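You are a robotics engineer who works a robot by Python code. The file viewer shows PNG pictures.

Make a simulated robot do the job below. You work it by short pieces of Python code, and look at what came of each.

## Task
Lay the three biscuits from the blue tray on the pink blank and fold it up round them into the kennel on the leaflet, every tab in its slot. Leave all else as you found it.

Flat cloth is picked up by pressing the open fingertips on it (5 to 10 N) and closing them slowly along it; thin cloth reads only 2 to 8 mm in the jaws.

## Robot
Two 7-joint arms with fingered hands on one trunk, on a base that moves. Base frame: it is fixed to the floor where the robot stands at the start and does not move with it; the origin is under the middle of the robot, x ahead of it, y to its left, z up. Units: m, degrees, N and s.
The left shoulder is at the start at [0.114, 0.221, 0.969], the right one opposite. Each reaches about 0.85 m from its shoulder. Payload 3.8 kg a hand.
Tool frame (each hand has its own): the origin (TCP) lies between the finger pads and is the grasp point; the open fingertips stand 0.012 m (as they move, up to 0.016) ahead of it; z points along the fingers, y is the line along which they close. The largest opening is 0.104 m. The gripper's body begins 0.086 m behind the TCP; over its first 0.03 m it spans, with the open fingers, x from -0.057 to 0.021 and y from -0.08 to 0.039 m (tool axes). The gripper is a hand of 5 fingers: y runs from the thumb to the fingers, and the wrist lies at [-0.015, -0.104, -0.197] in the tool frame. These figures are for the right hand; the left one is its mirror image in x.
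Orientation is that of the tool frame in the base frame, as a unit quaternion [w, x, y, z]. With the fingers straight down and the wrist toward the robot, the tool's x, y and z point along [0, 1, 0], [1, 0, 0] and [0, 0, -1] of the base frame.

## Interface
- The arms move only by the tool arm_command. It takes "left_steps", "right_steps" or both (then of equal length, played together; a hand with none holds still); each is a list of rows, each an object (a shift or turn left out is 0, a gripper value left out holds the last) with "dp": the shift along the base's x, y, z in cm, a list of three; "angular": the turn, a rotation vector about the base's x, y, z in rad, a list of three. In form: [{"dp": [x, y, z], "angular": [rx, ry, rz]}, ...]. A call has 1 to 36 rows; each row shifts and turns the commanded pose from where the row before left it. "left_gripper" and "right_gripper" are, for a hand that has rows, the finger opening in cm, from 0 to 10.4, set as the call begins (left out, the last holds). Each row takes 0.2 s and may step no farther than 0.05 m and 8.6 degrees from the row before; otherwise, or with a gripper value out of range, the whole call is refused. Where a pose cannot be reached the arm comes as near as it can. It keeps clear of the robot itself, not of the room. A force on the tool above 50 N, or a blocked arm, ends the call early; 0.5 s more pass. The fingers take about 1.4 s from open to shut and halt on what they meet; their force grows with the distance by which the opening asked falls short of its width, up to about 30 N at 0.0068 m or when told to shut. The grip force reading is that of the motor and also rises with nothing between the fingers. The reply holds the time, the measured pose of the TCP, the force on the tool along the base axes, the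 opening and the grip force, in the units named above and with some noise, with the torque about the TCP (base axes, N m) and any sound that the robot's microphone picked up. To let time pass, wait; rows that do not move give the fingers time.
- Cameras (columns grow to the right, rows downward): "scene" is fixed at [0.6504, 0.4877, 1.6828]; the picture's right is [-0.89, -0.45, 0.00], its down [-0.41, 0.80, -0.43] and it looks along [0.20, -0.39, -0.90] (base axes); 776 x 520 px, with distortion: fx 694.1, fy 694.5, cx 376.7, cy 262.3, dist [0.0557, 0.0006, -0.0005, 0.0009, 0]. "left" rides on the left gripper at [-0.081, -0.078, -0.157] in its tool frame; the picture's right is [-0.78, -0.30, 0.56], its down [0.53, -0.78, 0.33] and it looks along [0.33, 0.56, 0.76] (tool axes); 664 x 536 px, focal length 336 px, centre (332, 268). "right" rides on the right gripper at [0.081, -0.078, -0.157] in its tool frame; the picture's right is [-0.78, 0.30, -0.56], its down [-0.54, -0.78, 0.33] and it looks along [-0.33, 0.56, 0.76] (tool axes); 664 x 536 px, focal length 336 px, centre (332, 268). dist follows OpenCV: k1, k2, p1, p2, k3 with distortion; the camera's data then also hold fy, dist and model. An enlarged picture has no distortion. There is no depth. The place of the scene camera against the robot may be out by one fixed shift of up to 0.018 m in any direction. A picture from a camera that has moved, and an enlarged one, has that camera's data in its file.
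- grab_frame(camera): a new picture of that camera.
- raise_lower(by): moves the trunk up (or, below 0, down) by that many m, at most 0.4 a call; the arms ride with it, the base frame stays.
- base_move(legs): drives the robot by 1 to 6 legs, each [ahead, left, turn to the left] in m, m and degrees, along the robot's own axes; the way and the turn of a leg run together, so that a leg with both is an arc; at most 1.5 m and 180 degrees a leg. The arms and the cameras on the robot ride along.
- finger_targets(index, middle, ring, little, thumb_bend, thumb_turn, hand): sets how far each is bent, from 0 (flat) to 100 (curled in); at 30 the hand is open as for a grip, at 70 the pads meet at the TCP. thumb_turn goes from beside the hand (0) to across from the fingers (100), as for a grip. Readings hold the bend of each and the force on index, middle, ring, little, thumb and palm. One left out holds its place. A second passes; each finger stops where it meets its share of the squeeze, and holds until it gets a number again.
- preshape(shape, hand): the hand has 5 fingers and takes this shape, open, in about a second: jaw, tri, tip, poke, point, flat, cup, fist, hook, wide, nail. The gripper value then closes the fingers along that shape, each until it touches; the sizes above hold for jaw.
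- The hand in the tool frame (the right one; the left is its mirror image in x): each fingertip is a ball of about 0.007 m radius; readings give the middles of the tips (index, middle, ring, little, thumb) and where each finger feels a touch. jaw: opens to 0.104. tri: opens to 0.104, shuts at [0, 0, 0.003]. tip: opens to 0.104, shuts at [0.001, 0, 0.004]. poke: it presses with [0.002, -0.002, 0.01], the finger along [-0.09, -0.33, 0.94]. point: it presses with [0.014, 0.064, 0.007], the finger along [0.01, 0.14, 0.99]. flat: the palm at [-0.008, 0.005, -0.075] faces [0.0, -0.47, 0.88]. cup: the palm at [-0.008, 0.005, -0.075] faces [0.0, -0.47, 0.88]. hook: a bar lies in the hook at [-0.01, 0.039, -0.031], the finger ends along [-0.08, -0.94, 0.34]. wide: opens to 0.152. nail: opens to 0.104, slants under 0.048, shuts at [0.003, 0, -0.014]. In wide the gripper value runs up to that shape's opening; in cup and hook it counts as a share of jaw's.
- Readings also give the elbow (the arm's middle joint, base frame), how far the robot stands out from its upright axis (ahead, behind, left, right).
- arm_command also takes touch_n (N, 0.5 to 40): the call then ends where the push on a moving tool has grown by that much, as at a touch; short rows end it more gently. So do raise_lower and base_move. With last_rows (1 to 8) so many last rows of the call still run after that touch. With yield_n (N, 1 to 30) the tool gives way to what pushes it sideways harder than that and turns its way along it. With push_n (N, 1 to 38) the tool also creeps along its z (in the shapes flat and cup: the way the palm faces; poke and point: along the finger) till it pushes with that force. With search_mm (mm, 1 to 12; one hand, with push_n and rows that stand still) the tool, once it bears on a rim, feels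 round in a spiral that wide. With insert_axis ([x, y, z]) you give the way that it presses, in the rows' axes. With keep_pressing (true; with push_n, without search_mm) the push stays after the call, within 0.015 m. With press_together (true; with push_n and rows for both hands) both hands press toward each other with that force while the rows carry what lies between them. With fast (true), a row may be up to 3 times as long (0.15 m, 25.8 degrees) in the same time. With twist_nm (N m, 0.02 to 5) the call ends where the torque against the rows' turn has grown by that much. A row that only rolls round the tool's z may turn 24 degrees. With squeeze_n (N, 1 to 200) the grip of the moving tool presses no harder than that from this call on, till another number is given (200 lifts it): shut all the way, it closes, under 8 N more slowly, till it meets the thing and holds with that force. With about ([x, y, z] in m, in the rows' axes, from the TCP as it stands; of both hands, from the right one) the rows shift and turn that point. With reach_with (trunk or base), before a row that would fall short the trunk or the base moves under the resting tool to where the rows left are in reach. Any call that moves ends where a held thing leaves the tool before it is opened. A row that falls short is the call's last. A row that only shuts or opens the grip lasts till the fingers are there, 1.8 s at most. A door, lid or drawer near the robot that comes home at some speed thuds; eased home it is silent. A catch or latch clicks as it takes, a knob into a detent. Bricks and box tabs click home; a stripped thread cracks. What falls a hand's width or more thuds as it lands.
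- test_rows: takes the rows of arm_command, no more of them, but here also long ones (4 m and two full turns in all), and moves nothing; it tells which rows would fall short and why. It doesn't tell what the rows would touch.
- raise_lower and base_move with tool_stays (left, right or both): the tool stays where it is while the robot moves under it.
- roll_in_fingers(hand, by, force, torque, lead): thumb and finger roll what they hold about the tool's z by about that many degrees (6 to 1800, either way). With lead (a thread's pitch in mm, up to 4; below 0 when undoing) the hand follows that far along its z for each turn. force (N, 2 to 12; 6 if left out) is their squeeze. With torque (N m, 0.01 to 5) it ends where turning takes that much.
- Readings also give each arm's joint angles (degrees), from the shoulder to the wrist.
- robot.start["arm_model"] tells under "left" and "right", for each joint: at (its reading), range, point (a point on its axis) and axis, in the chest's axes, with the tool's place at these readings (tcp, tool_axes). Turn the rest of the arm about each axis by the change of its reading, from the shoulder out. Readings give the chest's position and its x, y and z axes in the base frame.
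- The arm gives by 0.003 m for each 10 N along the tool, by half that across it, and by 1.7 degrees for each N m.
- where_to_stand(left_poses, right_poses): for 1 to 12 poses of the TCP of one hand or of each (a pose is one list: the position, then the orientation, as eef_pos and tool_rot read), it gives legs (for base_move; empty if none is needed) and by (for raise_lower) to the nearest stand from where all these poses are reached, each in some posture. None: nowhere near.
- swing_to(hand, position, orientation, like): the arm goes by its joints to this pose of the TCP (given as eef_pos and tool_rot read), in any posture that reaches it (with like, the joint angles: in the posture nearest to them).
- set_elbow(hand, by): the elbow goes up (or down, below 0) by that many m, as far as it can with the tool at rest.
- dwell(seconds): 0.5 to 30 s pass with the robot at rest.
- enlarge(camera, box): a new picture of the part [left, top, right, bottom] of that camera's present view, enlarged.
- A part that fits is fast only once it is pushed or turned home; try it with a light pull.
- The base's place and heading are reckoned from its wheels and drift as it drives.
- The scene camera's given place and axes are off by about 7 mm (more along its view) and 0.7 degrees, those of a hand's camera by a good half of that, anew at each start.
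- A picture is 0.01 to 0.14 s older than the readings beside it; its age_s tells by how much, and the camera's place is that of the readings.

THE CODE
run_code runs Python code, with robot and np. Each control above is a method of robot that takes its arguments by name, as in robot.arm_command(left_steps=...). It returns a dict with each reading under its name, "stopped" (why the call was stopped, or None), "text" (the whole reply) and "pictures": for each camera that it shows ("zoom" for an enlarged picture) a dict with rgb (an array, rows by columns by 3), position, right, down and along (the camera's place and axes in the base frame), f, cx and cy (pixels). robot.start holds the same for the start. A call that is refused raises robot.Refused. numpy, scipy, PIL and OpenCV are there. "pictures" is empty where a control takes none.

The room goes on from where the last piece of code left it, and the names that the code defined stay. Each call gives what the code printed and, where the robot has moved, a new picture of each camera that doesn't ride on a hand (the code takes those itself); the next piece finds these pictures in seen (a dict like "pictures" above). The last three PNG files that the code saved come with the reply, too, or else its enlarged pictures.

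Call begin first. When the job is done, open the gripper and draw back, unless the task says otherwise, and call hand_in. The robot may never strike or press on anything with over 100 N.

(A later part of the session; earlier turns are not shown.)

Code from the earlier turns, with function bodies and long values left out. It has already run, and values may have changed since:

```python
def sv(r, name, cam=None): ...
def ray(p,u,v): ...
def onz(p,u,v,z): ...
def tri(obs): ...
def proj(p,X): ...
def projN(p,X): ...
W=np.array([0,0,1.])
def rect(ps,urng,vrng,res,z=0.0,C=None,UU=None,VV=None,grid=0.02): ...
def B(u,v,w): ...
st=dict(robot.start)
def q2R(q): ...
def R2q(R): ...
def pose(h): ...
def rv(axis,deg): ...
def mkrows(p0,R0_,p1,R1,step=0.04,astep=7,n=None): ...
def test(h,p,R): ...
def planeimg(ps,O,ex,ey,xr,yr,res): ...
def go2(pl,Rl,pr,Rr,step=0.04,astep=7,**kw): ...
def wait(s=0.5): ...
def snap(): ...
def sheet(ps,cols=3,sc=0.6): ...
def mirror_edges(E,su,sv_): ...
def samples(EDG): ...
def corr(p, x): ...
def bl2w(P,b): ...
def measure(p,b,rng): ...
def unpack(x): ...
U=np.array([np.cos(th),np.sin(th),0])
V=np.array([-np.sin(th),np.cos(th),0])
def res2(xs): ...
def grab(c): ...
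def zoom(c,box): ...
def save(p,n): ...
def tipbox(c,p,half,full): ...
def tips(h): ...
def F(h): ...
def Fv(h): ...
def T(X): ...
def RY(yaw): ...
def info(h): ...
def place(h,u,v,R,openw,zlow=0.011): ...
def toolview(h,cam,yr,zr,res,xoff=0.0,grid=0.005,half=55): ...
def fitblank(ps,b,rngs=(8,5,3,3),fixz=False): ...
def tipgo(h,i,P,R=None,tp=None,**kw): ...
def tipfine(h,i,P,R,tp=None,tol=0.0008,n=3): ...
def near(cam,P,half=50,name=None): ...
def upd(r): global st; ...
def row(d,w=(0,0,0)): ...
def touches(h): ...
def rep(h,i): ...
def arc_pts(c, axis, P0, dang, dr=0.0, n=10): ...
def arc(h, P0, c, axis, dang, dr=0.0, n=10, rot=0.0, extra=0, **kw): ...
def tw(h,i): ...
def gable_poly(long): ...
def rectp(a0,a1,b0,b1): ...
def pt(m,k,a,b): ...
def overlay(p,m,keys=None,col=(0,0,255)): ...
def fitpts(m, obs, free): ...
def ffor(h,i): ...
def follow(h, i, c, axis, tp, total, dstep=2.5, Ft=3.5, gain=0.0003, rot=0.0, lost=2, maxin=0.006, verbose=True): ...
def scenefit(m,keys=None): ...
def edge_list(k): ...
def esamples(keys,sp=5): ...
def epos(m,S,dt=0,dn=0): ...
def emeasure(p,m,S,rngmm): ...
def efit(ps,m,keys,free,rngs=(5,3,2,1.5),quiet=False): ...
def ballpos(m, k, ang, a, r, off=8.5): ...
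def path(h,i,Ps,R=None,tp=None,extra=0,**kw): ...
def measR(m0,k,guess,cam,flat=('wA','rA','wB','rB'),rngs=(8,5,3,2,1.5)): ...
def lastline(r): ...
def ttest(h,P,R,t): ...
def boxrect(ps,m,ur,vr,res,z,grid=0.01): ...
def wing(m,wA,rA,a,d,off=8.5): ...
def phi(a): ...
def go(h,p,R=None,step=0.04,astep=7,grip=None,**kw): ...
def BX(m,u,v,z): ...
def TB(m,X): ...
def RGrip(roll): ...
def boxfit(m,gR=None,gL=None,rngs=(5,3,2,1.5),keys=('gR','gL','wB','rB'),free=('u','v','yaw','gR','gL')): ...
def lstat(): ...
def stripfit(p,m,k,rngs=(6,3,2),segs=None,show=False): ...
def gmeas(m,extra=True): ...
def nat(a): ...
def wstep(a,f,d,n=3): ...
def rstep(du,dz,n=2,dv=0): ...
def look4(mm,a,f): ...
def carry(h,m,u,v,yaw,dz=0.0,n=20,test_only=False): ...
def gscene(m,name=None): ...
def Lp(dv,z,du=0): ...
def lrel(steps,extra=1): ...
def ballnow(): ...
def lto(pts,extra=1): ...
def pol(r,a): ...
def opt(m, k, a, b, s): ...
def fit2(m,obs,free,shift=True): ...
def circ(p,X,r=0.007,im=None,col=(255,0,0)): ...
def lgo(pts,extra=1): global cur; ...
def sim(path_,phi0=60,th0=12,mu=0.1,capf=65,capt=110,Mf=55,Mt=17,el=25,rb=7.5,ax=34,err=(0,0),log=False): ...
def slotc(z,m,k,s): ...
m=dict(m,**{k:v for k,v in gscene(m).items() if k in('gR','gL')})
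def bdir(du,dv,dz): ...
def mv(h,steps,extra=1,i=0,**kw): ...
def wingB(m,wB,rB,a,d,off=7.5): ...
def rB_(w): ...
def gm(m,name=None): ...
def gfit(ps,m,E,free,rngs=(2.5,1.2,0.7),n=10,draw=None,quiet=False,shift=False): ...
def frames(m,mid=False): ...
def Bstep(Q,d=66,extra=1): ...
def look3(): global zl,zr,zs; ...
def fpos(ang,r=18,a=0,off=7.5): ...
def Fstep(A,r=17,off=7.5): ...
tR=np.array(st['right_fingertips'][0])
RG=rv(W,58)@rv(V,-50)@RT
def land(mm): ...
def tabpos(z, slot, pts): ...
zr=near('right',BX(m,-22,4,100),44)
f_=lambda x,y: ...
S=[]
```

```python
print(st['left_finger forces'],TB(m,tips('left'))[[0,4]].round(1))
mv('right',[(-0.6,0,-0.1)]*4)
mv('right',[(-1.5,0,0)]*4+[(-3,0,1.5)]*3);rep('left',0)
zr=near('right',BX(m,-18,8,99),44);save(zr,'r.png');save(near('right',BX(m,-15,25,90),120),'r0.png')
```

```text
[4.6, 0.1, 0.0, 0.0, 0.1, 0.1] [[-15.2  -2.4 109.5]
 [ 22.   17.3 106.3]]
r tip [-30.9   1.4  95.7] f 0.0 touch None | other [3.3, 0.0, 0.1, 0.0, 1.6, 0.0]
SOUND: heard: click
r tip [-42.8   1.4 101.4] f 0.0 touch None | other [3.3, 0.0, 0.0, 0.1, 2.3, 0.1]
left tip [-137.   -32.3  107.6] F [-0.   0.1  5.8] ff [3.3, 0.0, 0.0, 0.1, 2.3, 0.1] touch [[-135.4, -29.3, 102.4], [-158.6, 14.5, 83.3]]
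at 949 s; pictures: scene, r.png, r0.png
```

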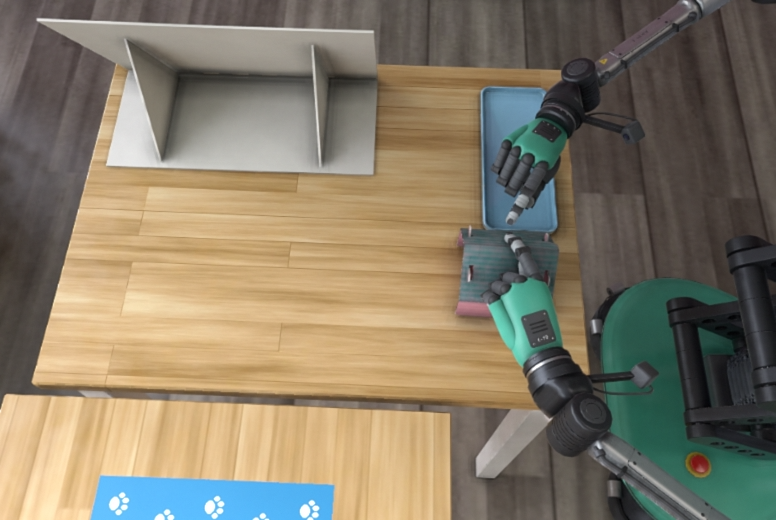

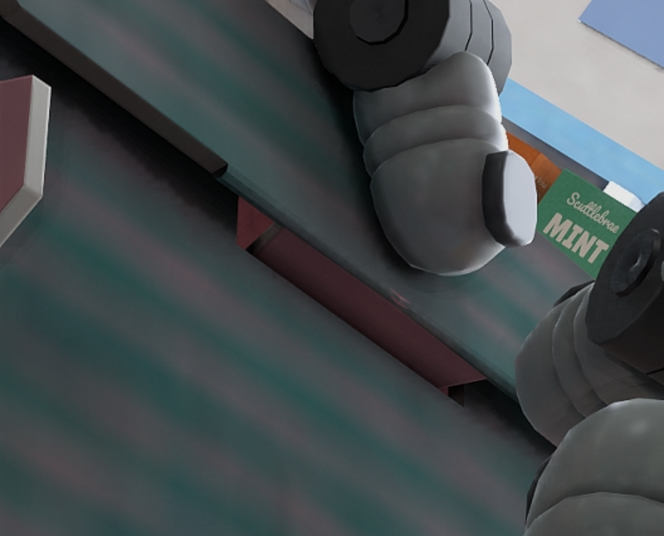

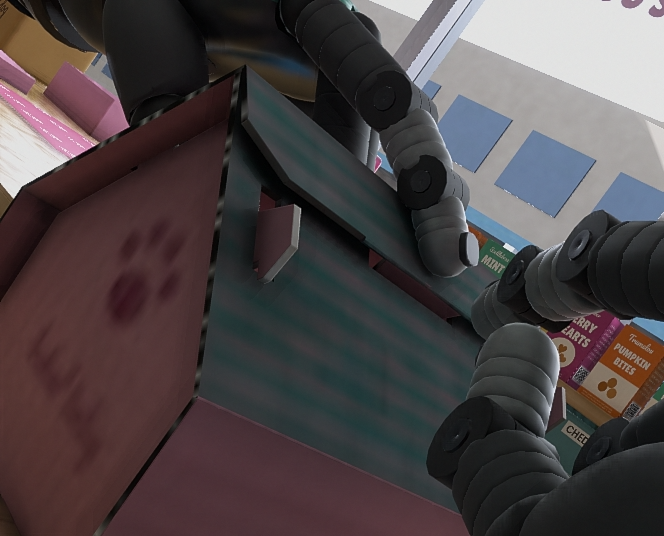

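```python
path('right',0,[BX(m,*q) for q in((-43,7,108),(-39,13,114),(-33,18,118),(-27,18,117),(-24.5,18,114.5))],RG,tp=tR,extra=2);rep('right',0)
S=[]
for k in range(9):
    mv('right',[(0.45,0,-0.65)]*2)
    if ffor('right',0)>5: break
zr=near('right',BX(m,-15,25,95),80);save(zr,'r.png');save(near('left',BX(m,20,52,90),60),'l.png')
```

```text
right tip [-156.   -44.5  113.5] F [0.6 0.3 0.3] ff [0.0, 0.0, 0.1, 0.1, 0.0, 0.1] touch []
r tip [-25.7  17.1 110.9] f 0.0 touch None | other [2.9, 0.1, 0.1, 0.0, 2.7, 0.0]
r tip [-23.   17.8 110.4] f 0.0 touch None | other [3.2, 0.0, 0.0, 0.0, 1.9, 0.0]
r tip [-22.1  17.3 108.5] f 0.0 touch None | other [3.1, 0.0, 0.0, 0.1, 3.3, 0.1]
r tip [-22.8  17.4 108.4] f 0.0 touch None | other [3.4, 0.0, 0.1, 0.0, 2.7, 0.1]
r tip [-20.6  18.4 105.2] f 0.1 touch None | other [3.4, 0.0, 0.1, 0.1, 2.0, 0.0]
r tip [-19.6  18.5 105.5] f 0.0 touch None | other [3.4, 0.0, 0.1, 0.0, 2.4, 0.1]
r tip [-19.7  17.3 105.9] f 0.1 touch None | other [3.9, 0.0, 0.0, 0.0, 2.0, 0.0]
r tip [-18.1  18.2 105.2] f 1.8 touch [-15.7  18.1 100. ] | other [3.9, 0.0, 0.1, 0.1, 2.2, 0.0]
r tip [-16.1  17.2 102.4] f 2.6 touch [-13.   17.1  99.2] | other [3.5, 0.0, 0.1, 0.0, 2.9, 0.0]
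at 958 s; pictures: scene, r.png, l.png
```

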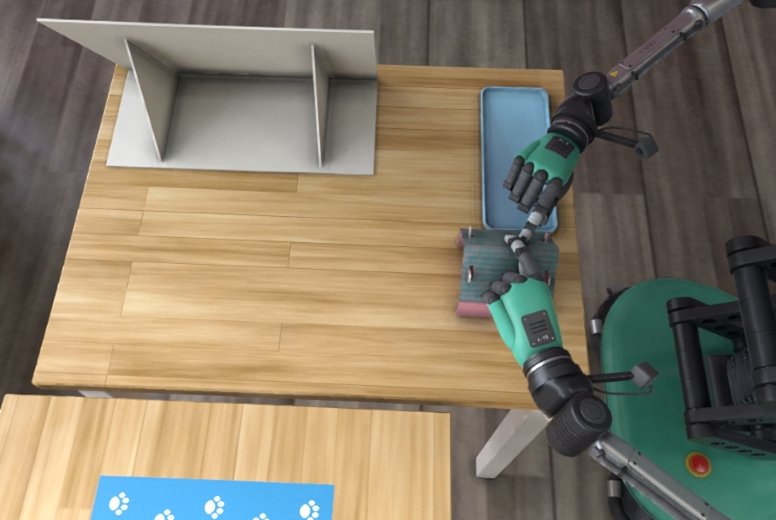

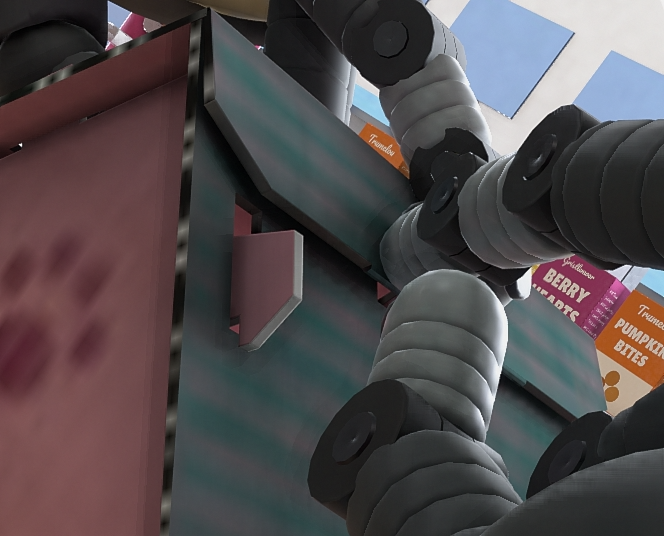

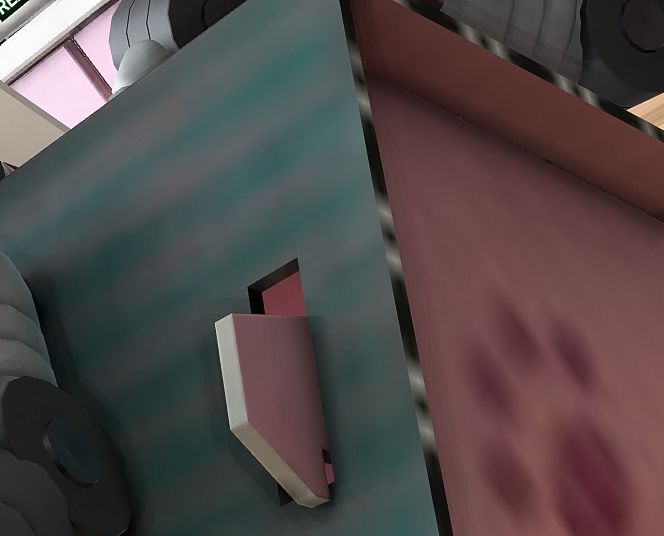

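```python
S=[]
for k in range(4):
    mv('right',[(0.4,0,-0.6)]*2);S.append(near('right',BX(m,-10,55,103),36))
    if ffor('right',0)>6: break
sheet(S,2,0.7).save('r.png');save(near('left',BX(m,20,52,90),60),'l.png')
```

```text
r tip [-16.1  18.1 102.5] f 4.0 touch [-12.5  17.6  98.9] | other [2.8, 0.1, 0.1, 0.1, 3.3, 0.0]
r tip [-17.4  20.5 103.8] f 5.0 touch [-11.4  19.7 101.4] | other [2.4, 0.0, 0.1, 0.1, 3.4, 0.1]
r tip [-15.3  19.3 102.6] f 6.3 touch [ -8.6  19.8 102. ] | other [2.0, 0.0, 0.0, 0.0, 4.2, 0.0]
at 961 s; pictures: scene, r.png, l.png
```

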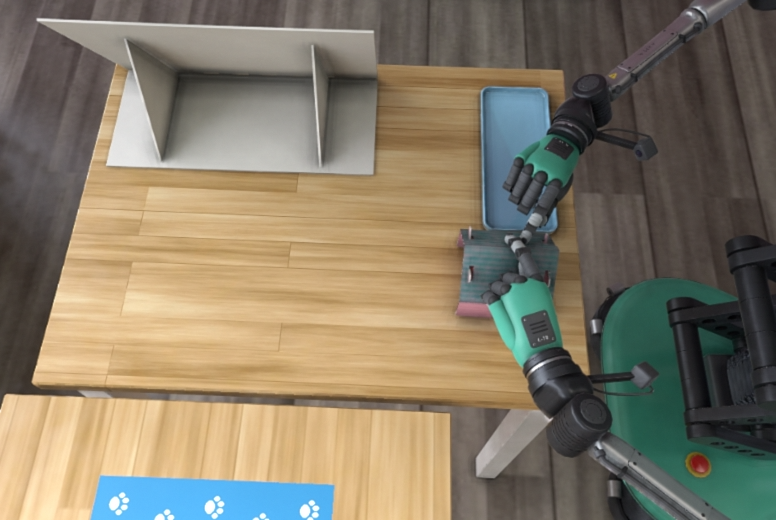

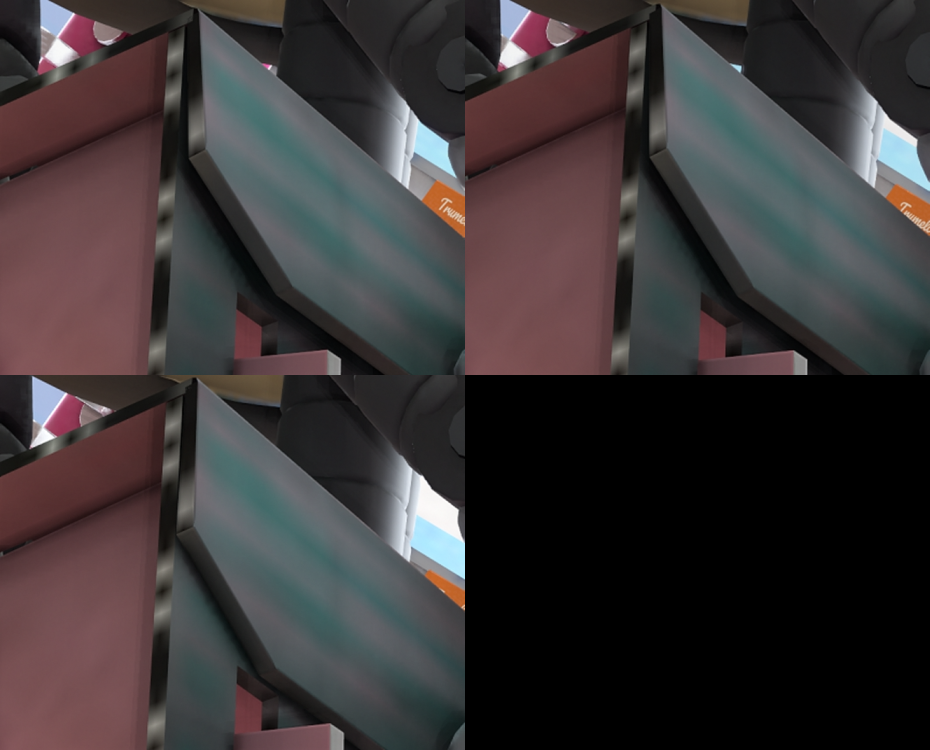

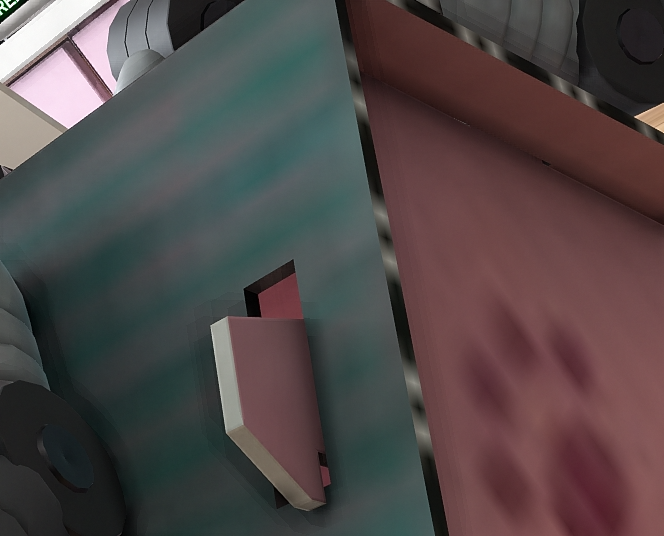

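```python
for k in range(3):
    r=upd(robot.arm_command(right_steps=[row(bdir(-0.5,0,0.6))]*4+[{}],left_steps=[row(bdir(0.05,0,0.7))]*4+[{}]));print(st['left_finger forces'],st['right_finger forces'])
r=upd(robot.arm_command(right_steps=[row(bdir(-1.5,0,1.5))]*4+[row(bdir(-6,-2,1))]*4+[{}],left_steps=[row(bdir(0,0,2.5))]*4+[row(bdir(10,0,3))]*4+[{}]));print(st['left_finger forces'],st['right_finger forces'])
wait(2)
zr=near('right',BX(m,-20,25,90),100);save(zr,'r.png');zl=near('left',BX(m,15,52,85),80);save(zl,'l.png');zs=near('scene',BX(m,0,0,80),62);save(zs,'s.png')
```

```text
[0.1, 0.0, 0.0, 0.0, 3.5, 0.0] [3.6, 0.0, 0.1, 0.0, 0.0, 0.0]
[0.1, 0.0, 0.0, 0.0, 0.3, 0.0] [0.3, 0.0, 0.0, 0.1, 0.0, 0.2]
[0.0, 0.0, 0.0, 0.1, 0.1, 0.0] [0.0, 0.1, 0.1, 0.0, 0.0, 0.1]
[0.1, 0.0, 0.1, 0.1, 0.0, 0.1] [0.1, 0.0, 0.1, 0.0, 0.1, 0.0]
at 969 s; pictures: scene, r.png, l.png, s.png
```

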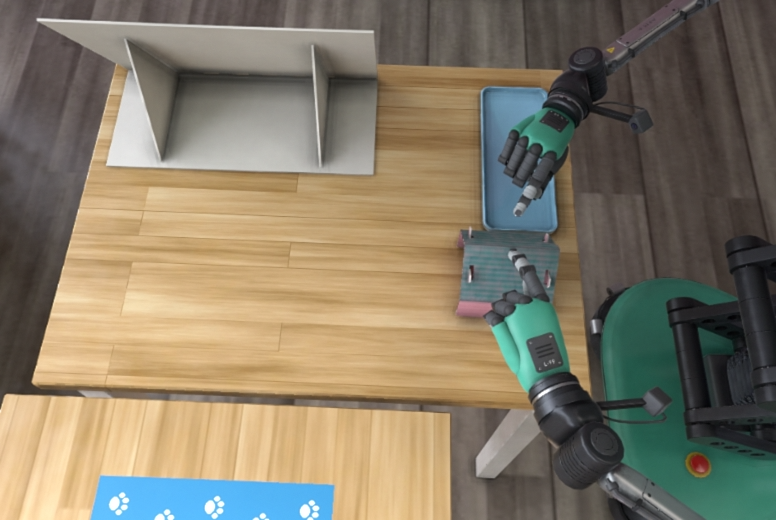

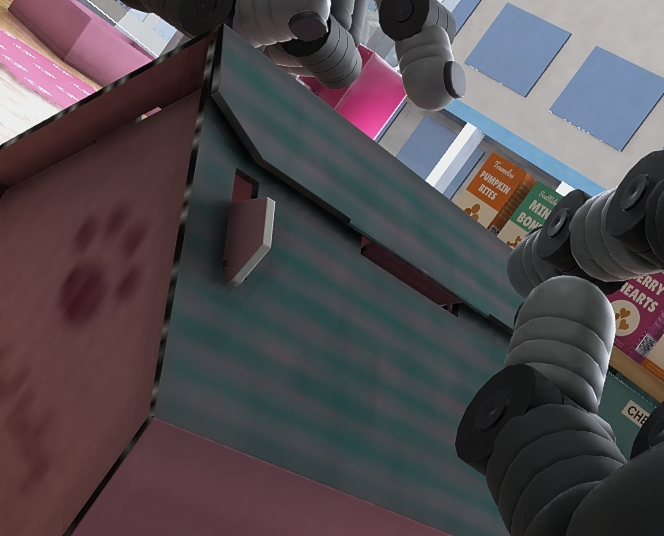

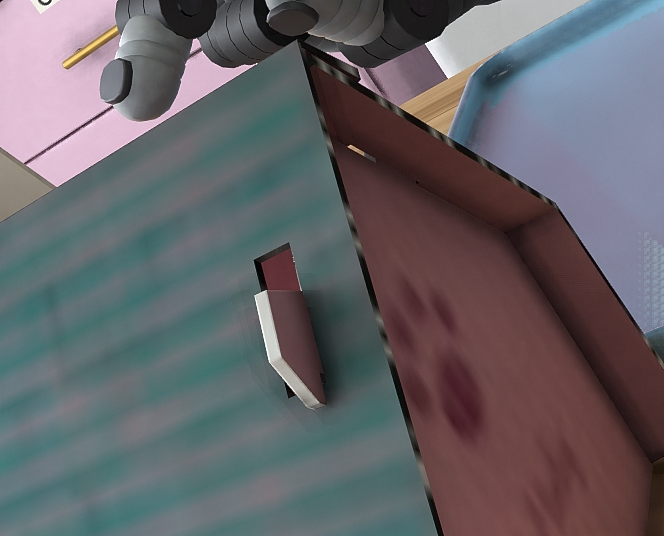

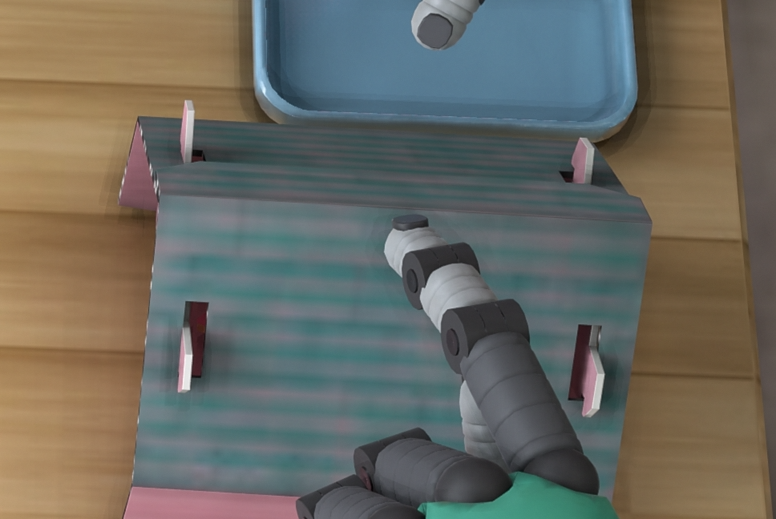

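```python
p,R=pose('left');go('left',p+bdir(45,0,25),R,step=0.02)
p,R=pose('right');go('right',p+bdir(-35,-35,25),R,step=0.02)
wait(20)
m.update(v=m['v']+2,wB=89,rB=44.5,rA=44,fl=84)
Z=[near('right',BX(m,-33,52,84),24),near('right',BX(m,-33,-52,84),18),near('right',BX(m,-18,0,97),30),near('left',BX(m,33,52,84),22),near('scene',BX(m,33,-52,84),18),near('scene',BX(m,33,52,84),18)]
sheet(Z,3,0.6).save('l.png');save(near('right',BX(m,-10,10,60),150),'r.png')
s0=robot.start['pictures']['scene']['rgb'];s1=grab('scene')['rgb'];sheet([s0,s1],2,0.85).save('s.png')
```

```text
at 991 s; pictures: scene, l.png, r.png, s.png
```

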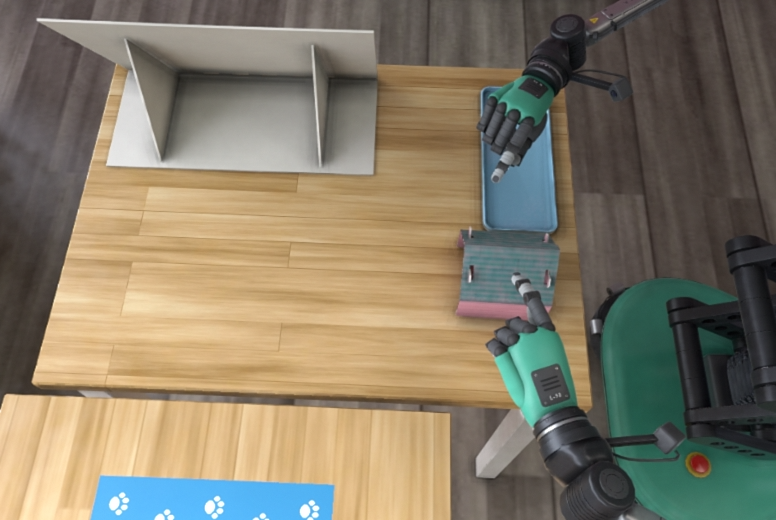

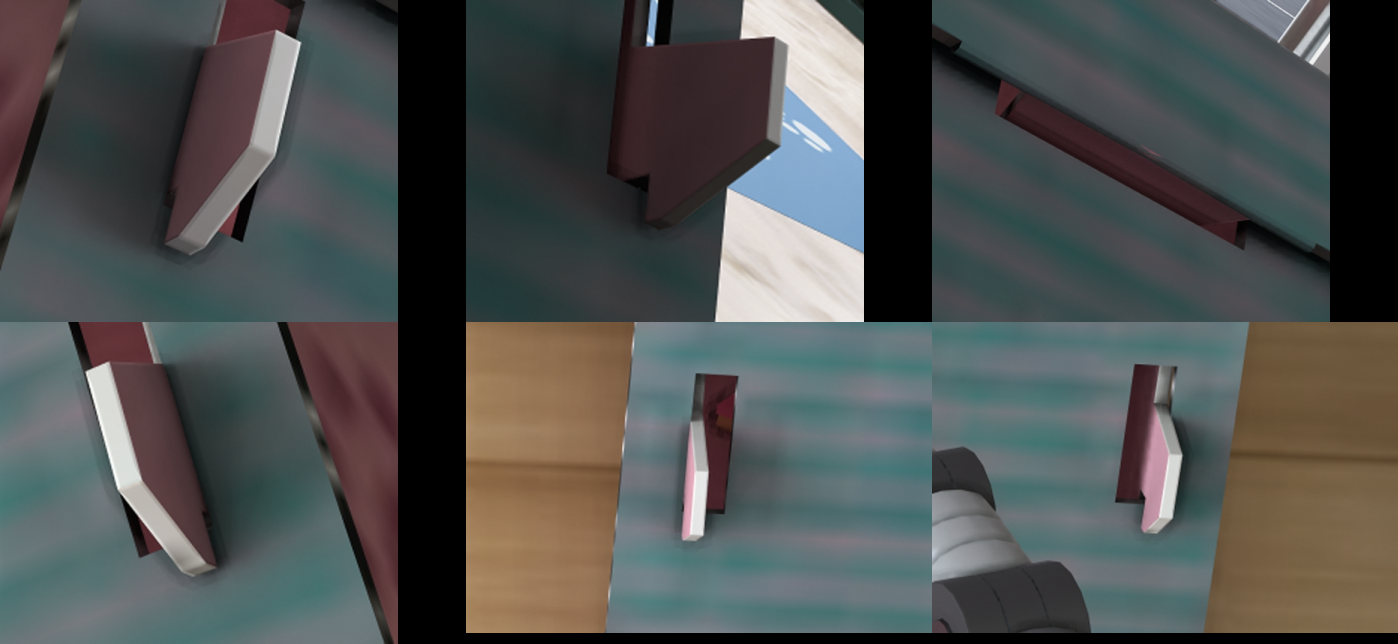

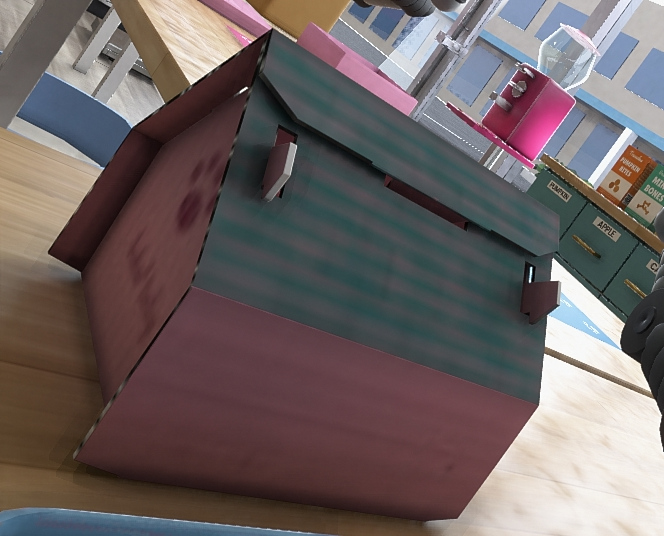

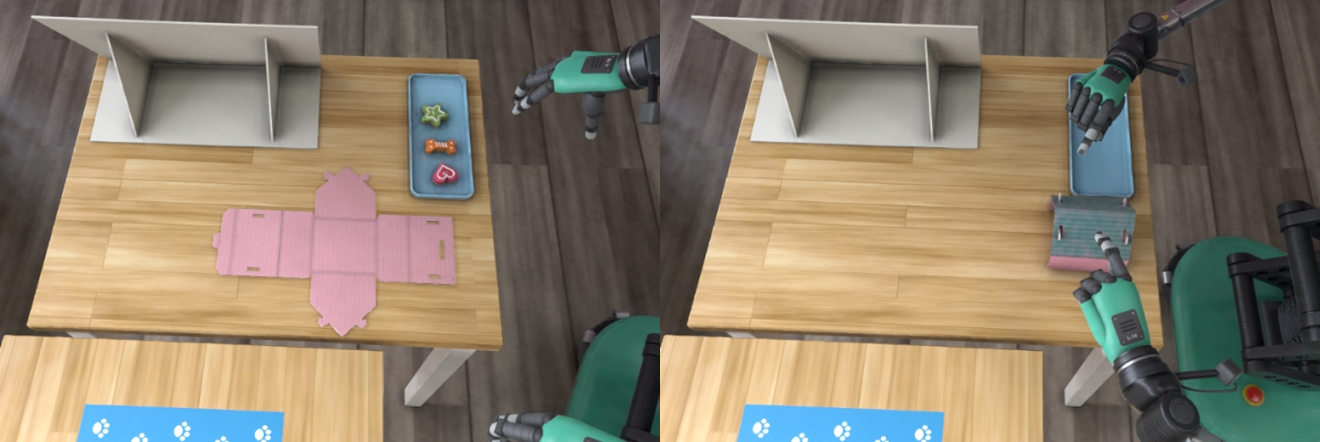

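```python
p,R=pose('left');go('left',p+V*0.07+W*0.07-U*0.02,R,step=0.025)
p,R=pose('right');go('right',p-V*0.05+W*0.08-U*0.03,R,step=0.025)
upd(robot.preshape(shape='jaw',hand='left'));upd(robot.preshape(shape='jaw',hand='right'))
upd(robot.arm_command(left_steps=[{}]*4,right_steps=[{}]*4,left_gripper=10.4,right_gripper=10.4));wait(5)
info('left');info('right')
zs=near('scene',BX(m,0,0,70),75);save(zs,'s.png');save(near('right',BX(m,-10,0,70),110),'r.png');save(near('left',BX(m,10,0,70),110),'l.png')
```

```text
left tcp [-155.4  167.3  183.4] F [ 0.4 -0.2 -0.5] w 0.0968 ff [0.0, 0.1, 0.0, 0.1, 0.0, 0.1] t 1002.3
right tcp [-157.2 -197.6  171. ] F [ 0.9  0.  -0.9] w 0.1008 ff [0.1, 0.1, 0.1, 0.1, 0.0, 0.0] t 1002.3
at 1004 s; pictures: scene, s.png, r.png, l.png
```

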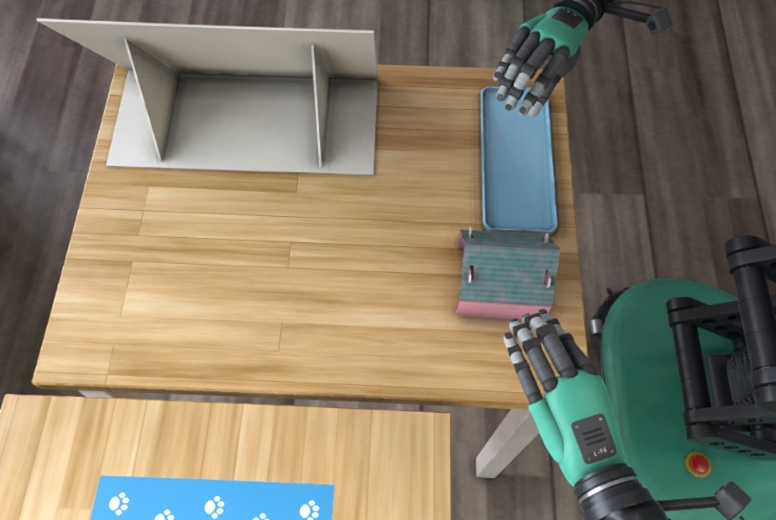

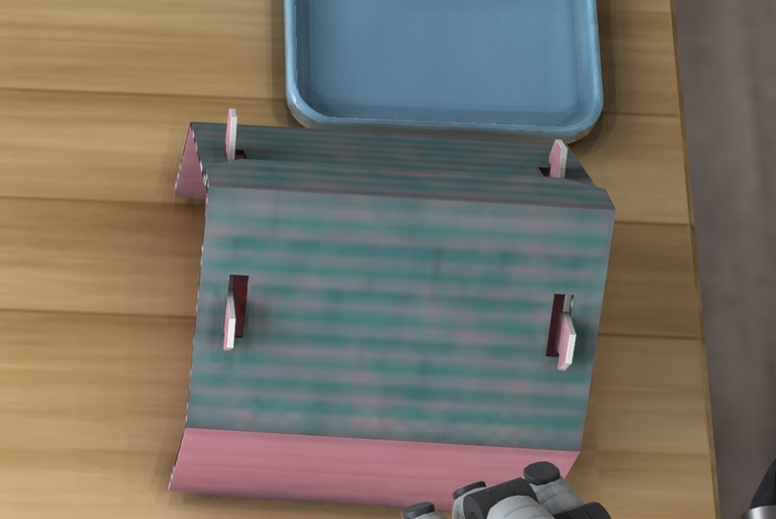

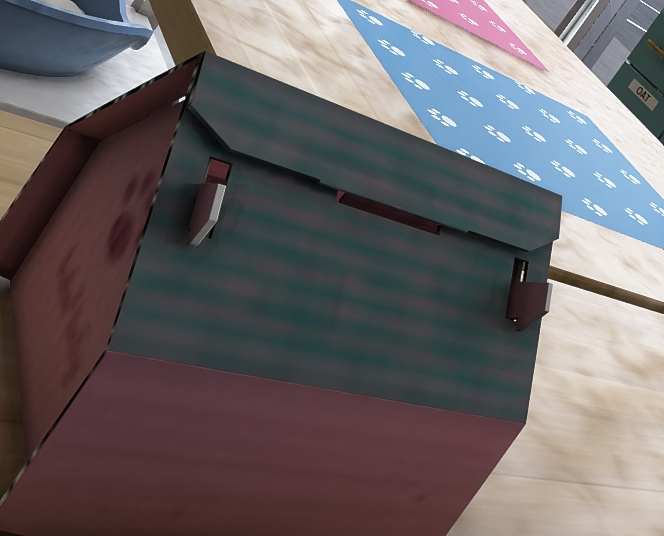

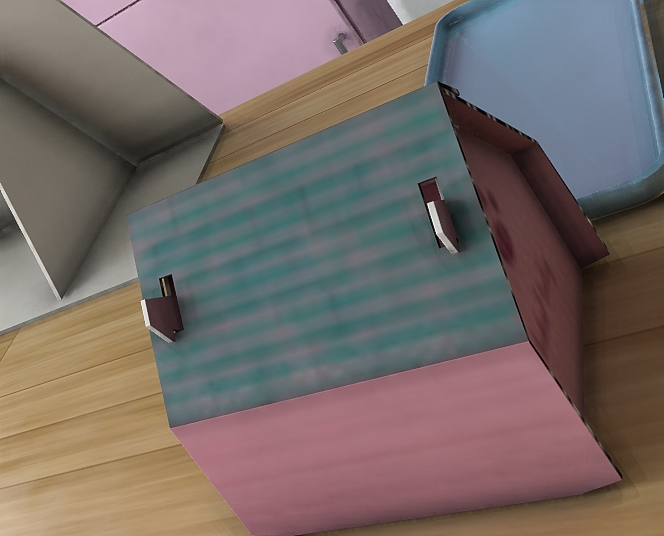

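Request:
hand_in()

```text
Handed in.
```

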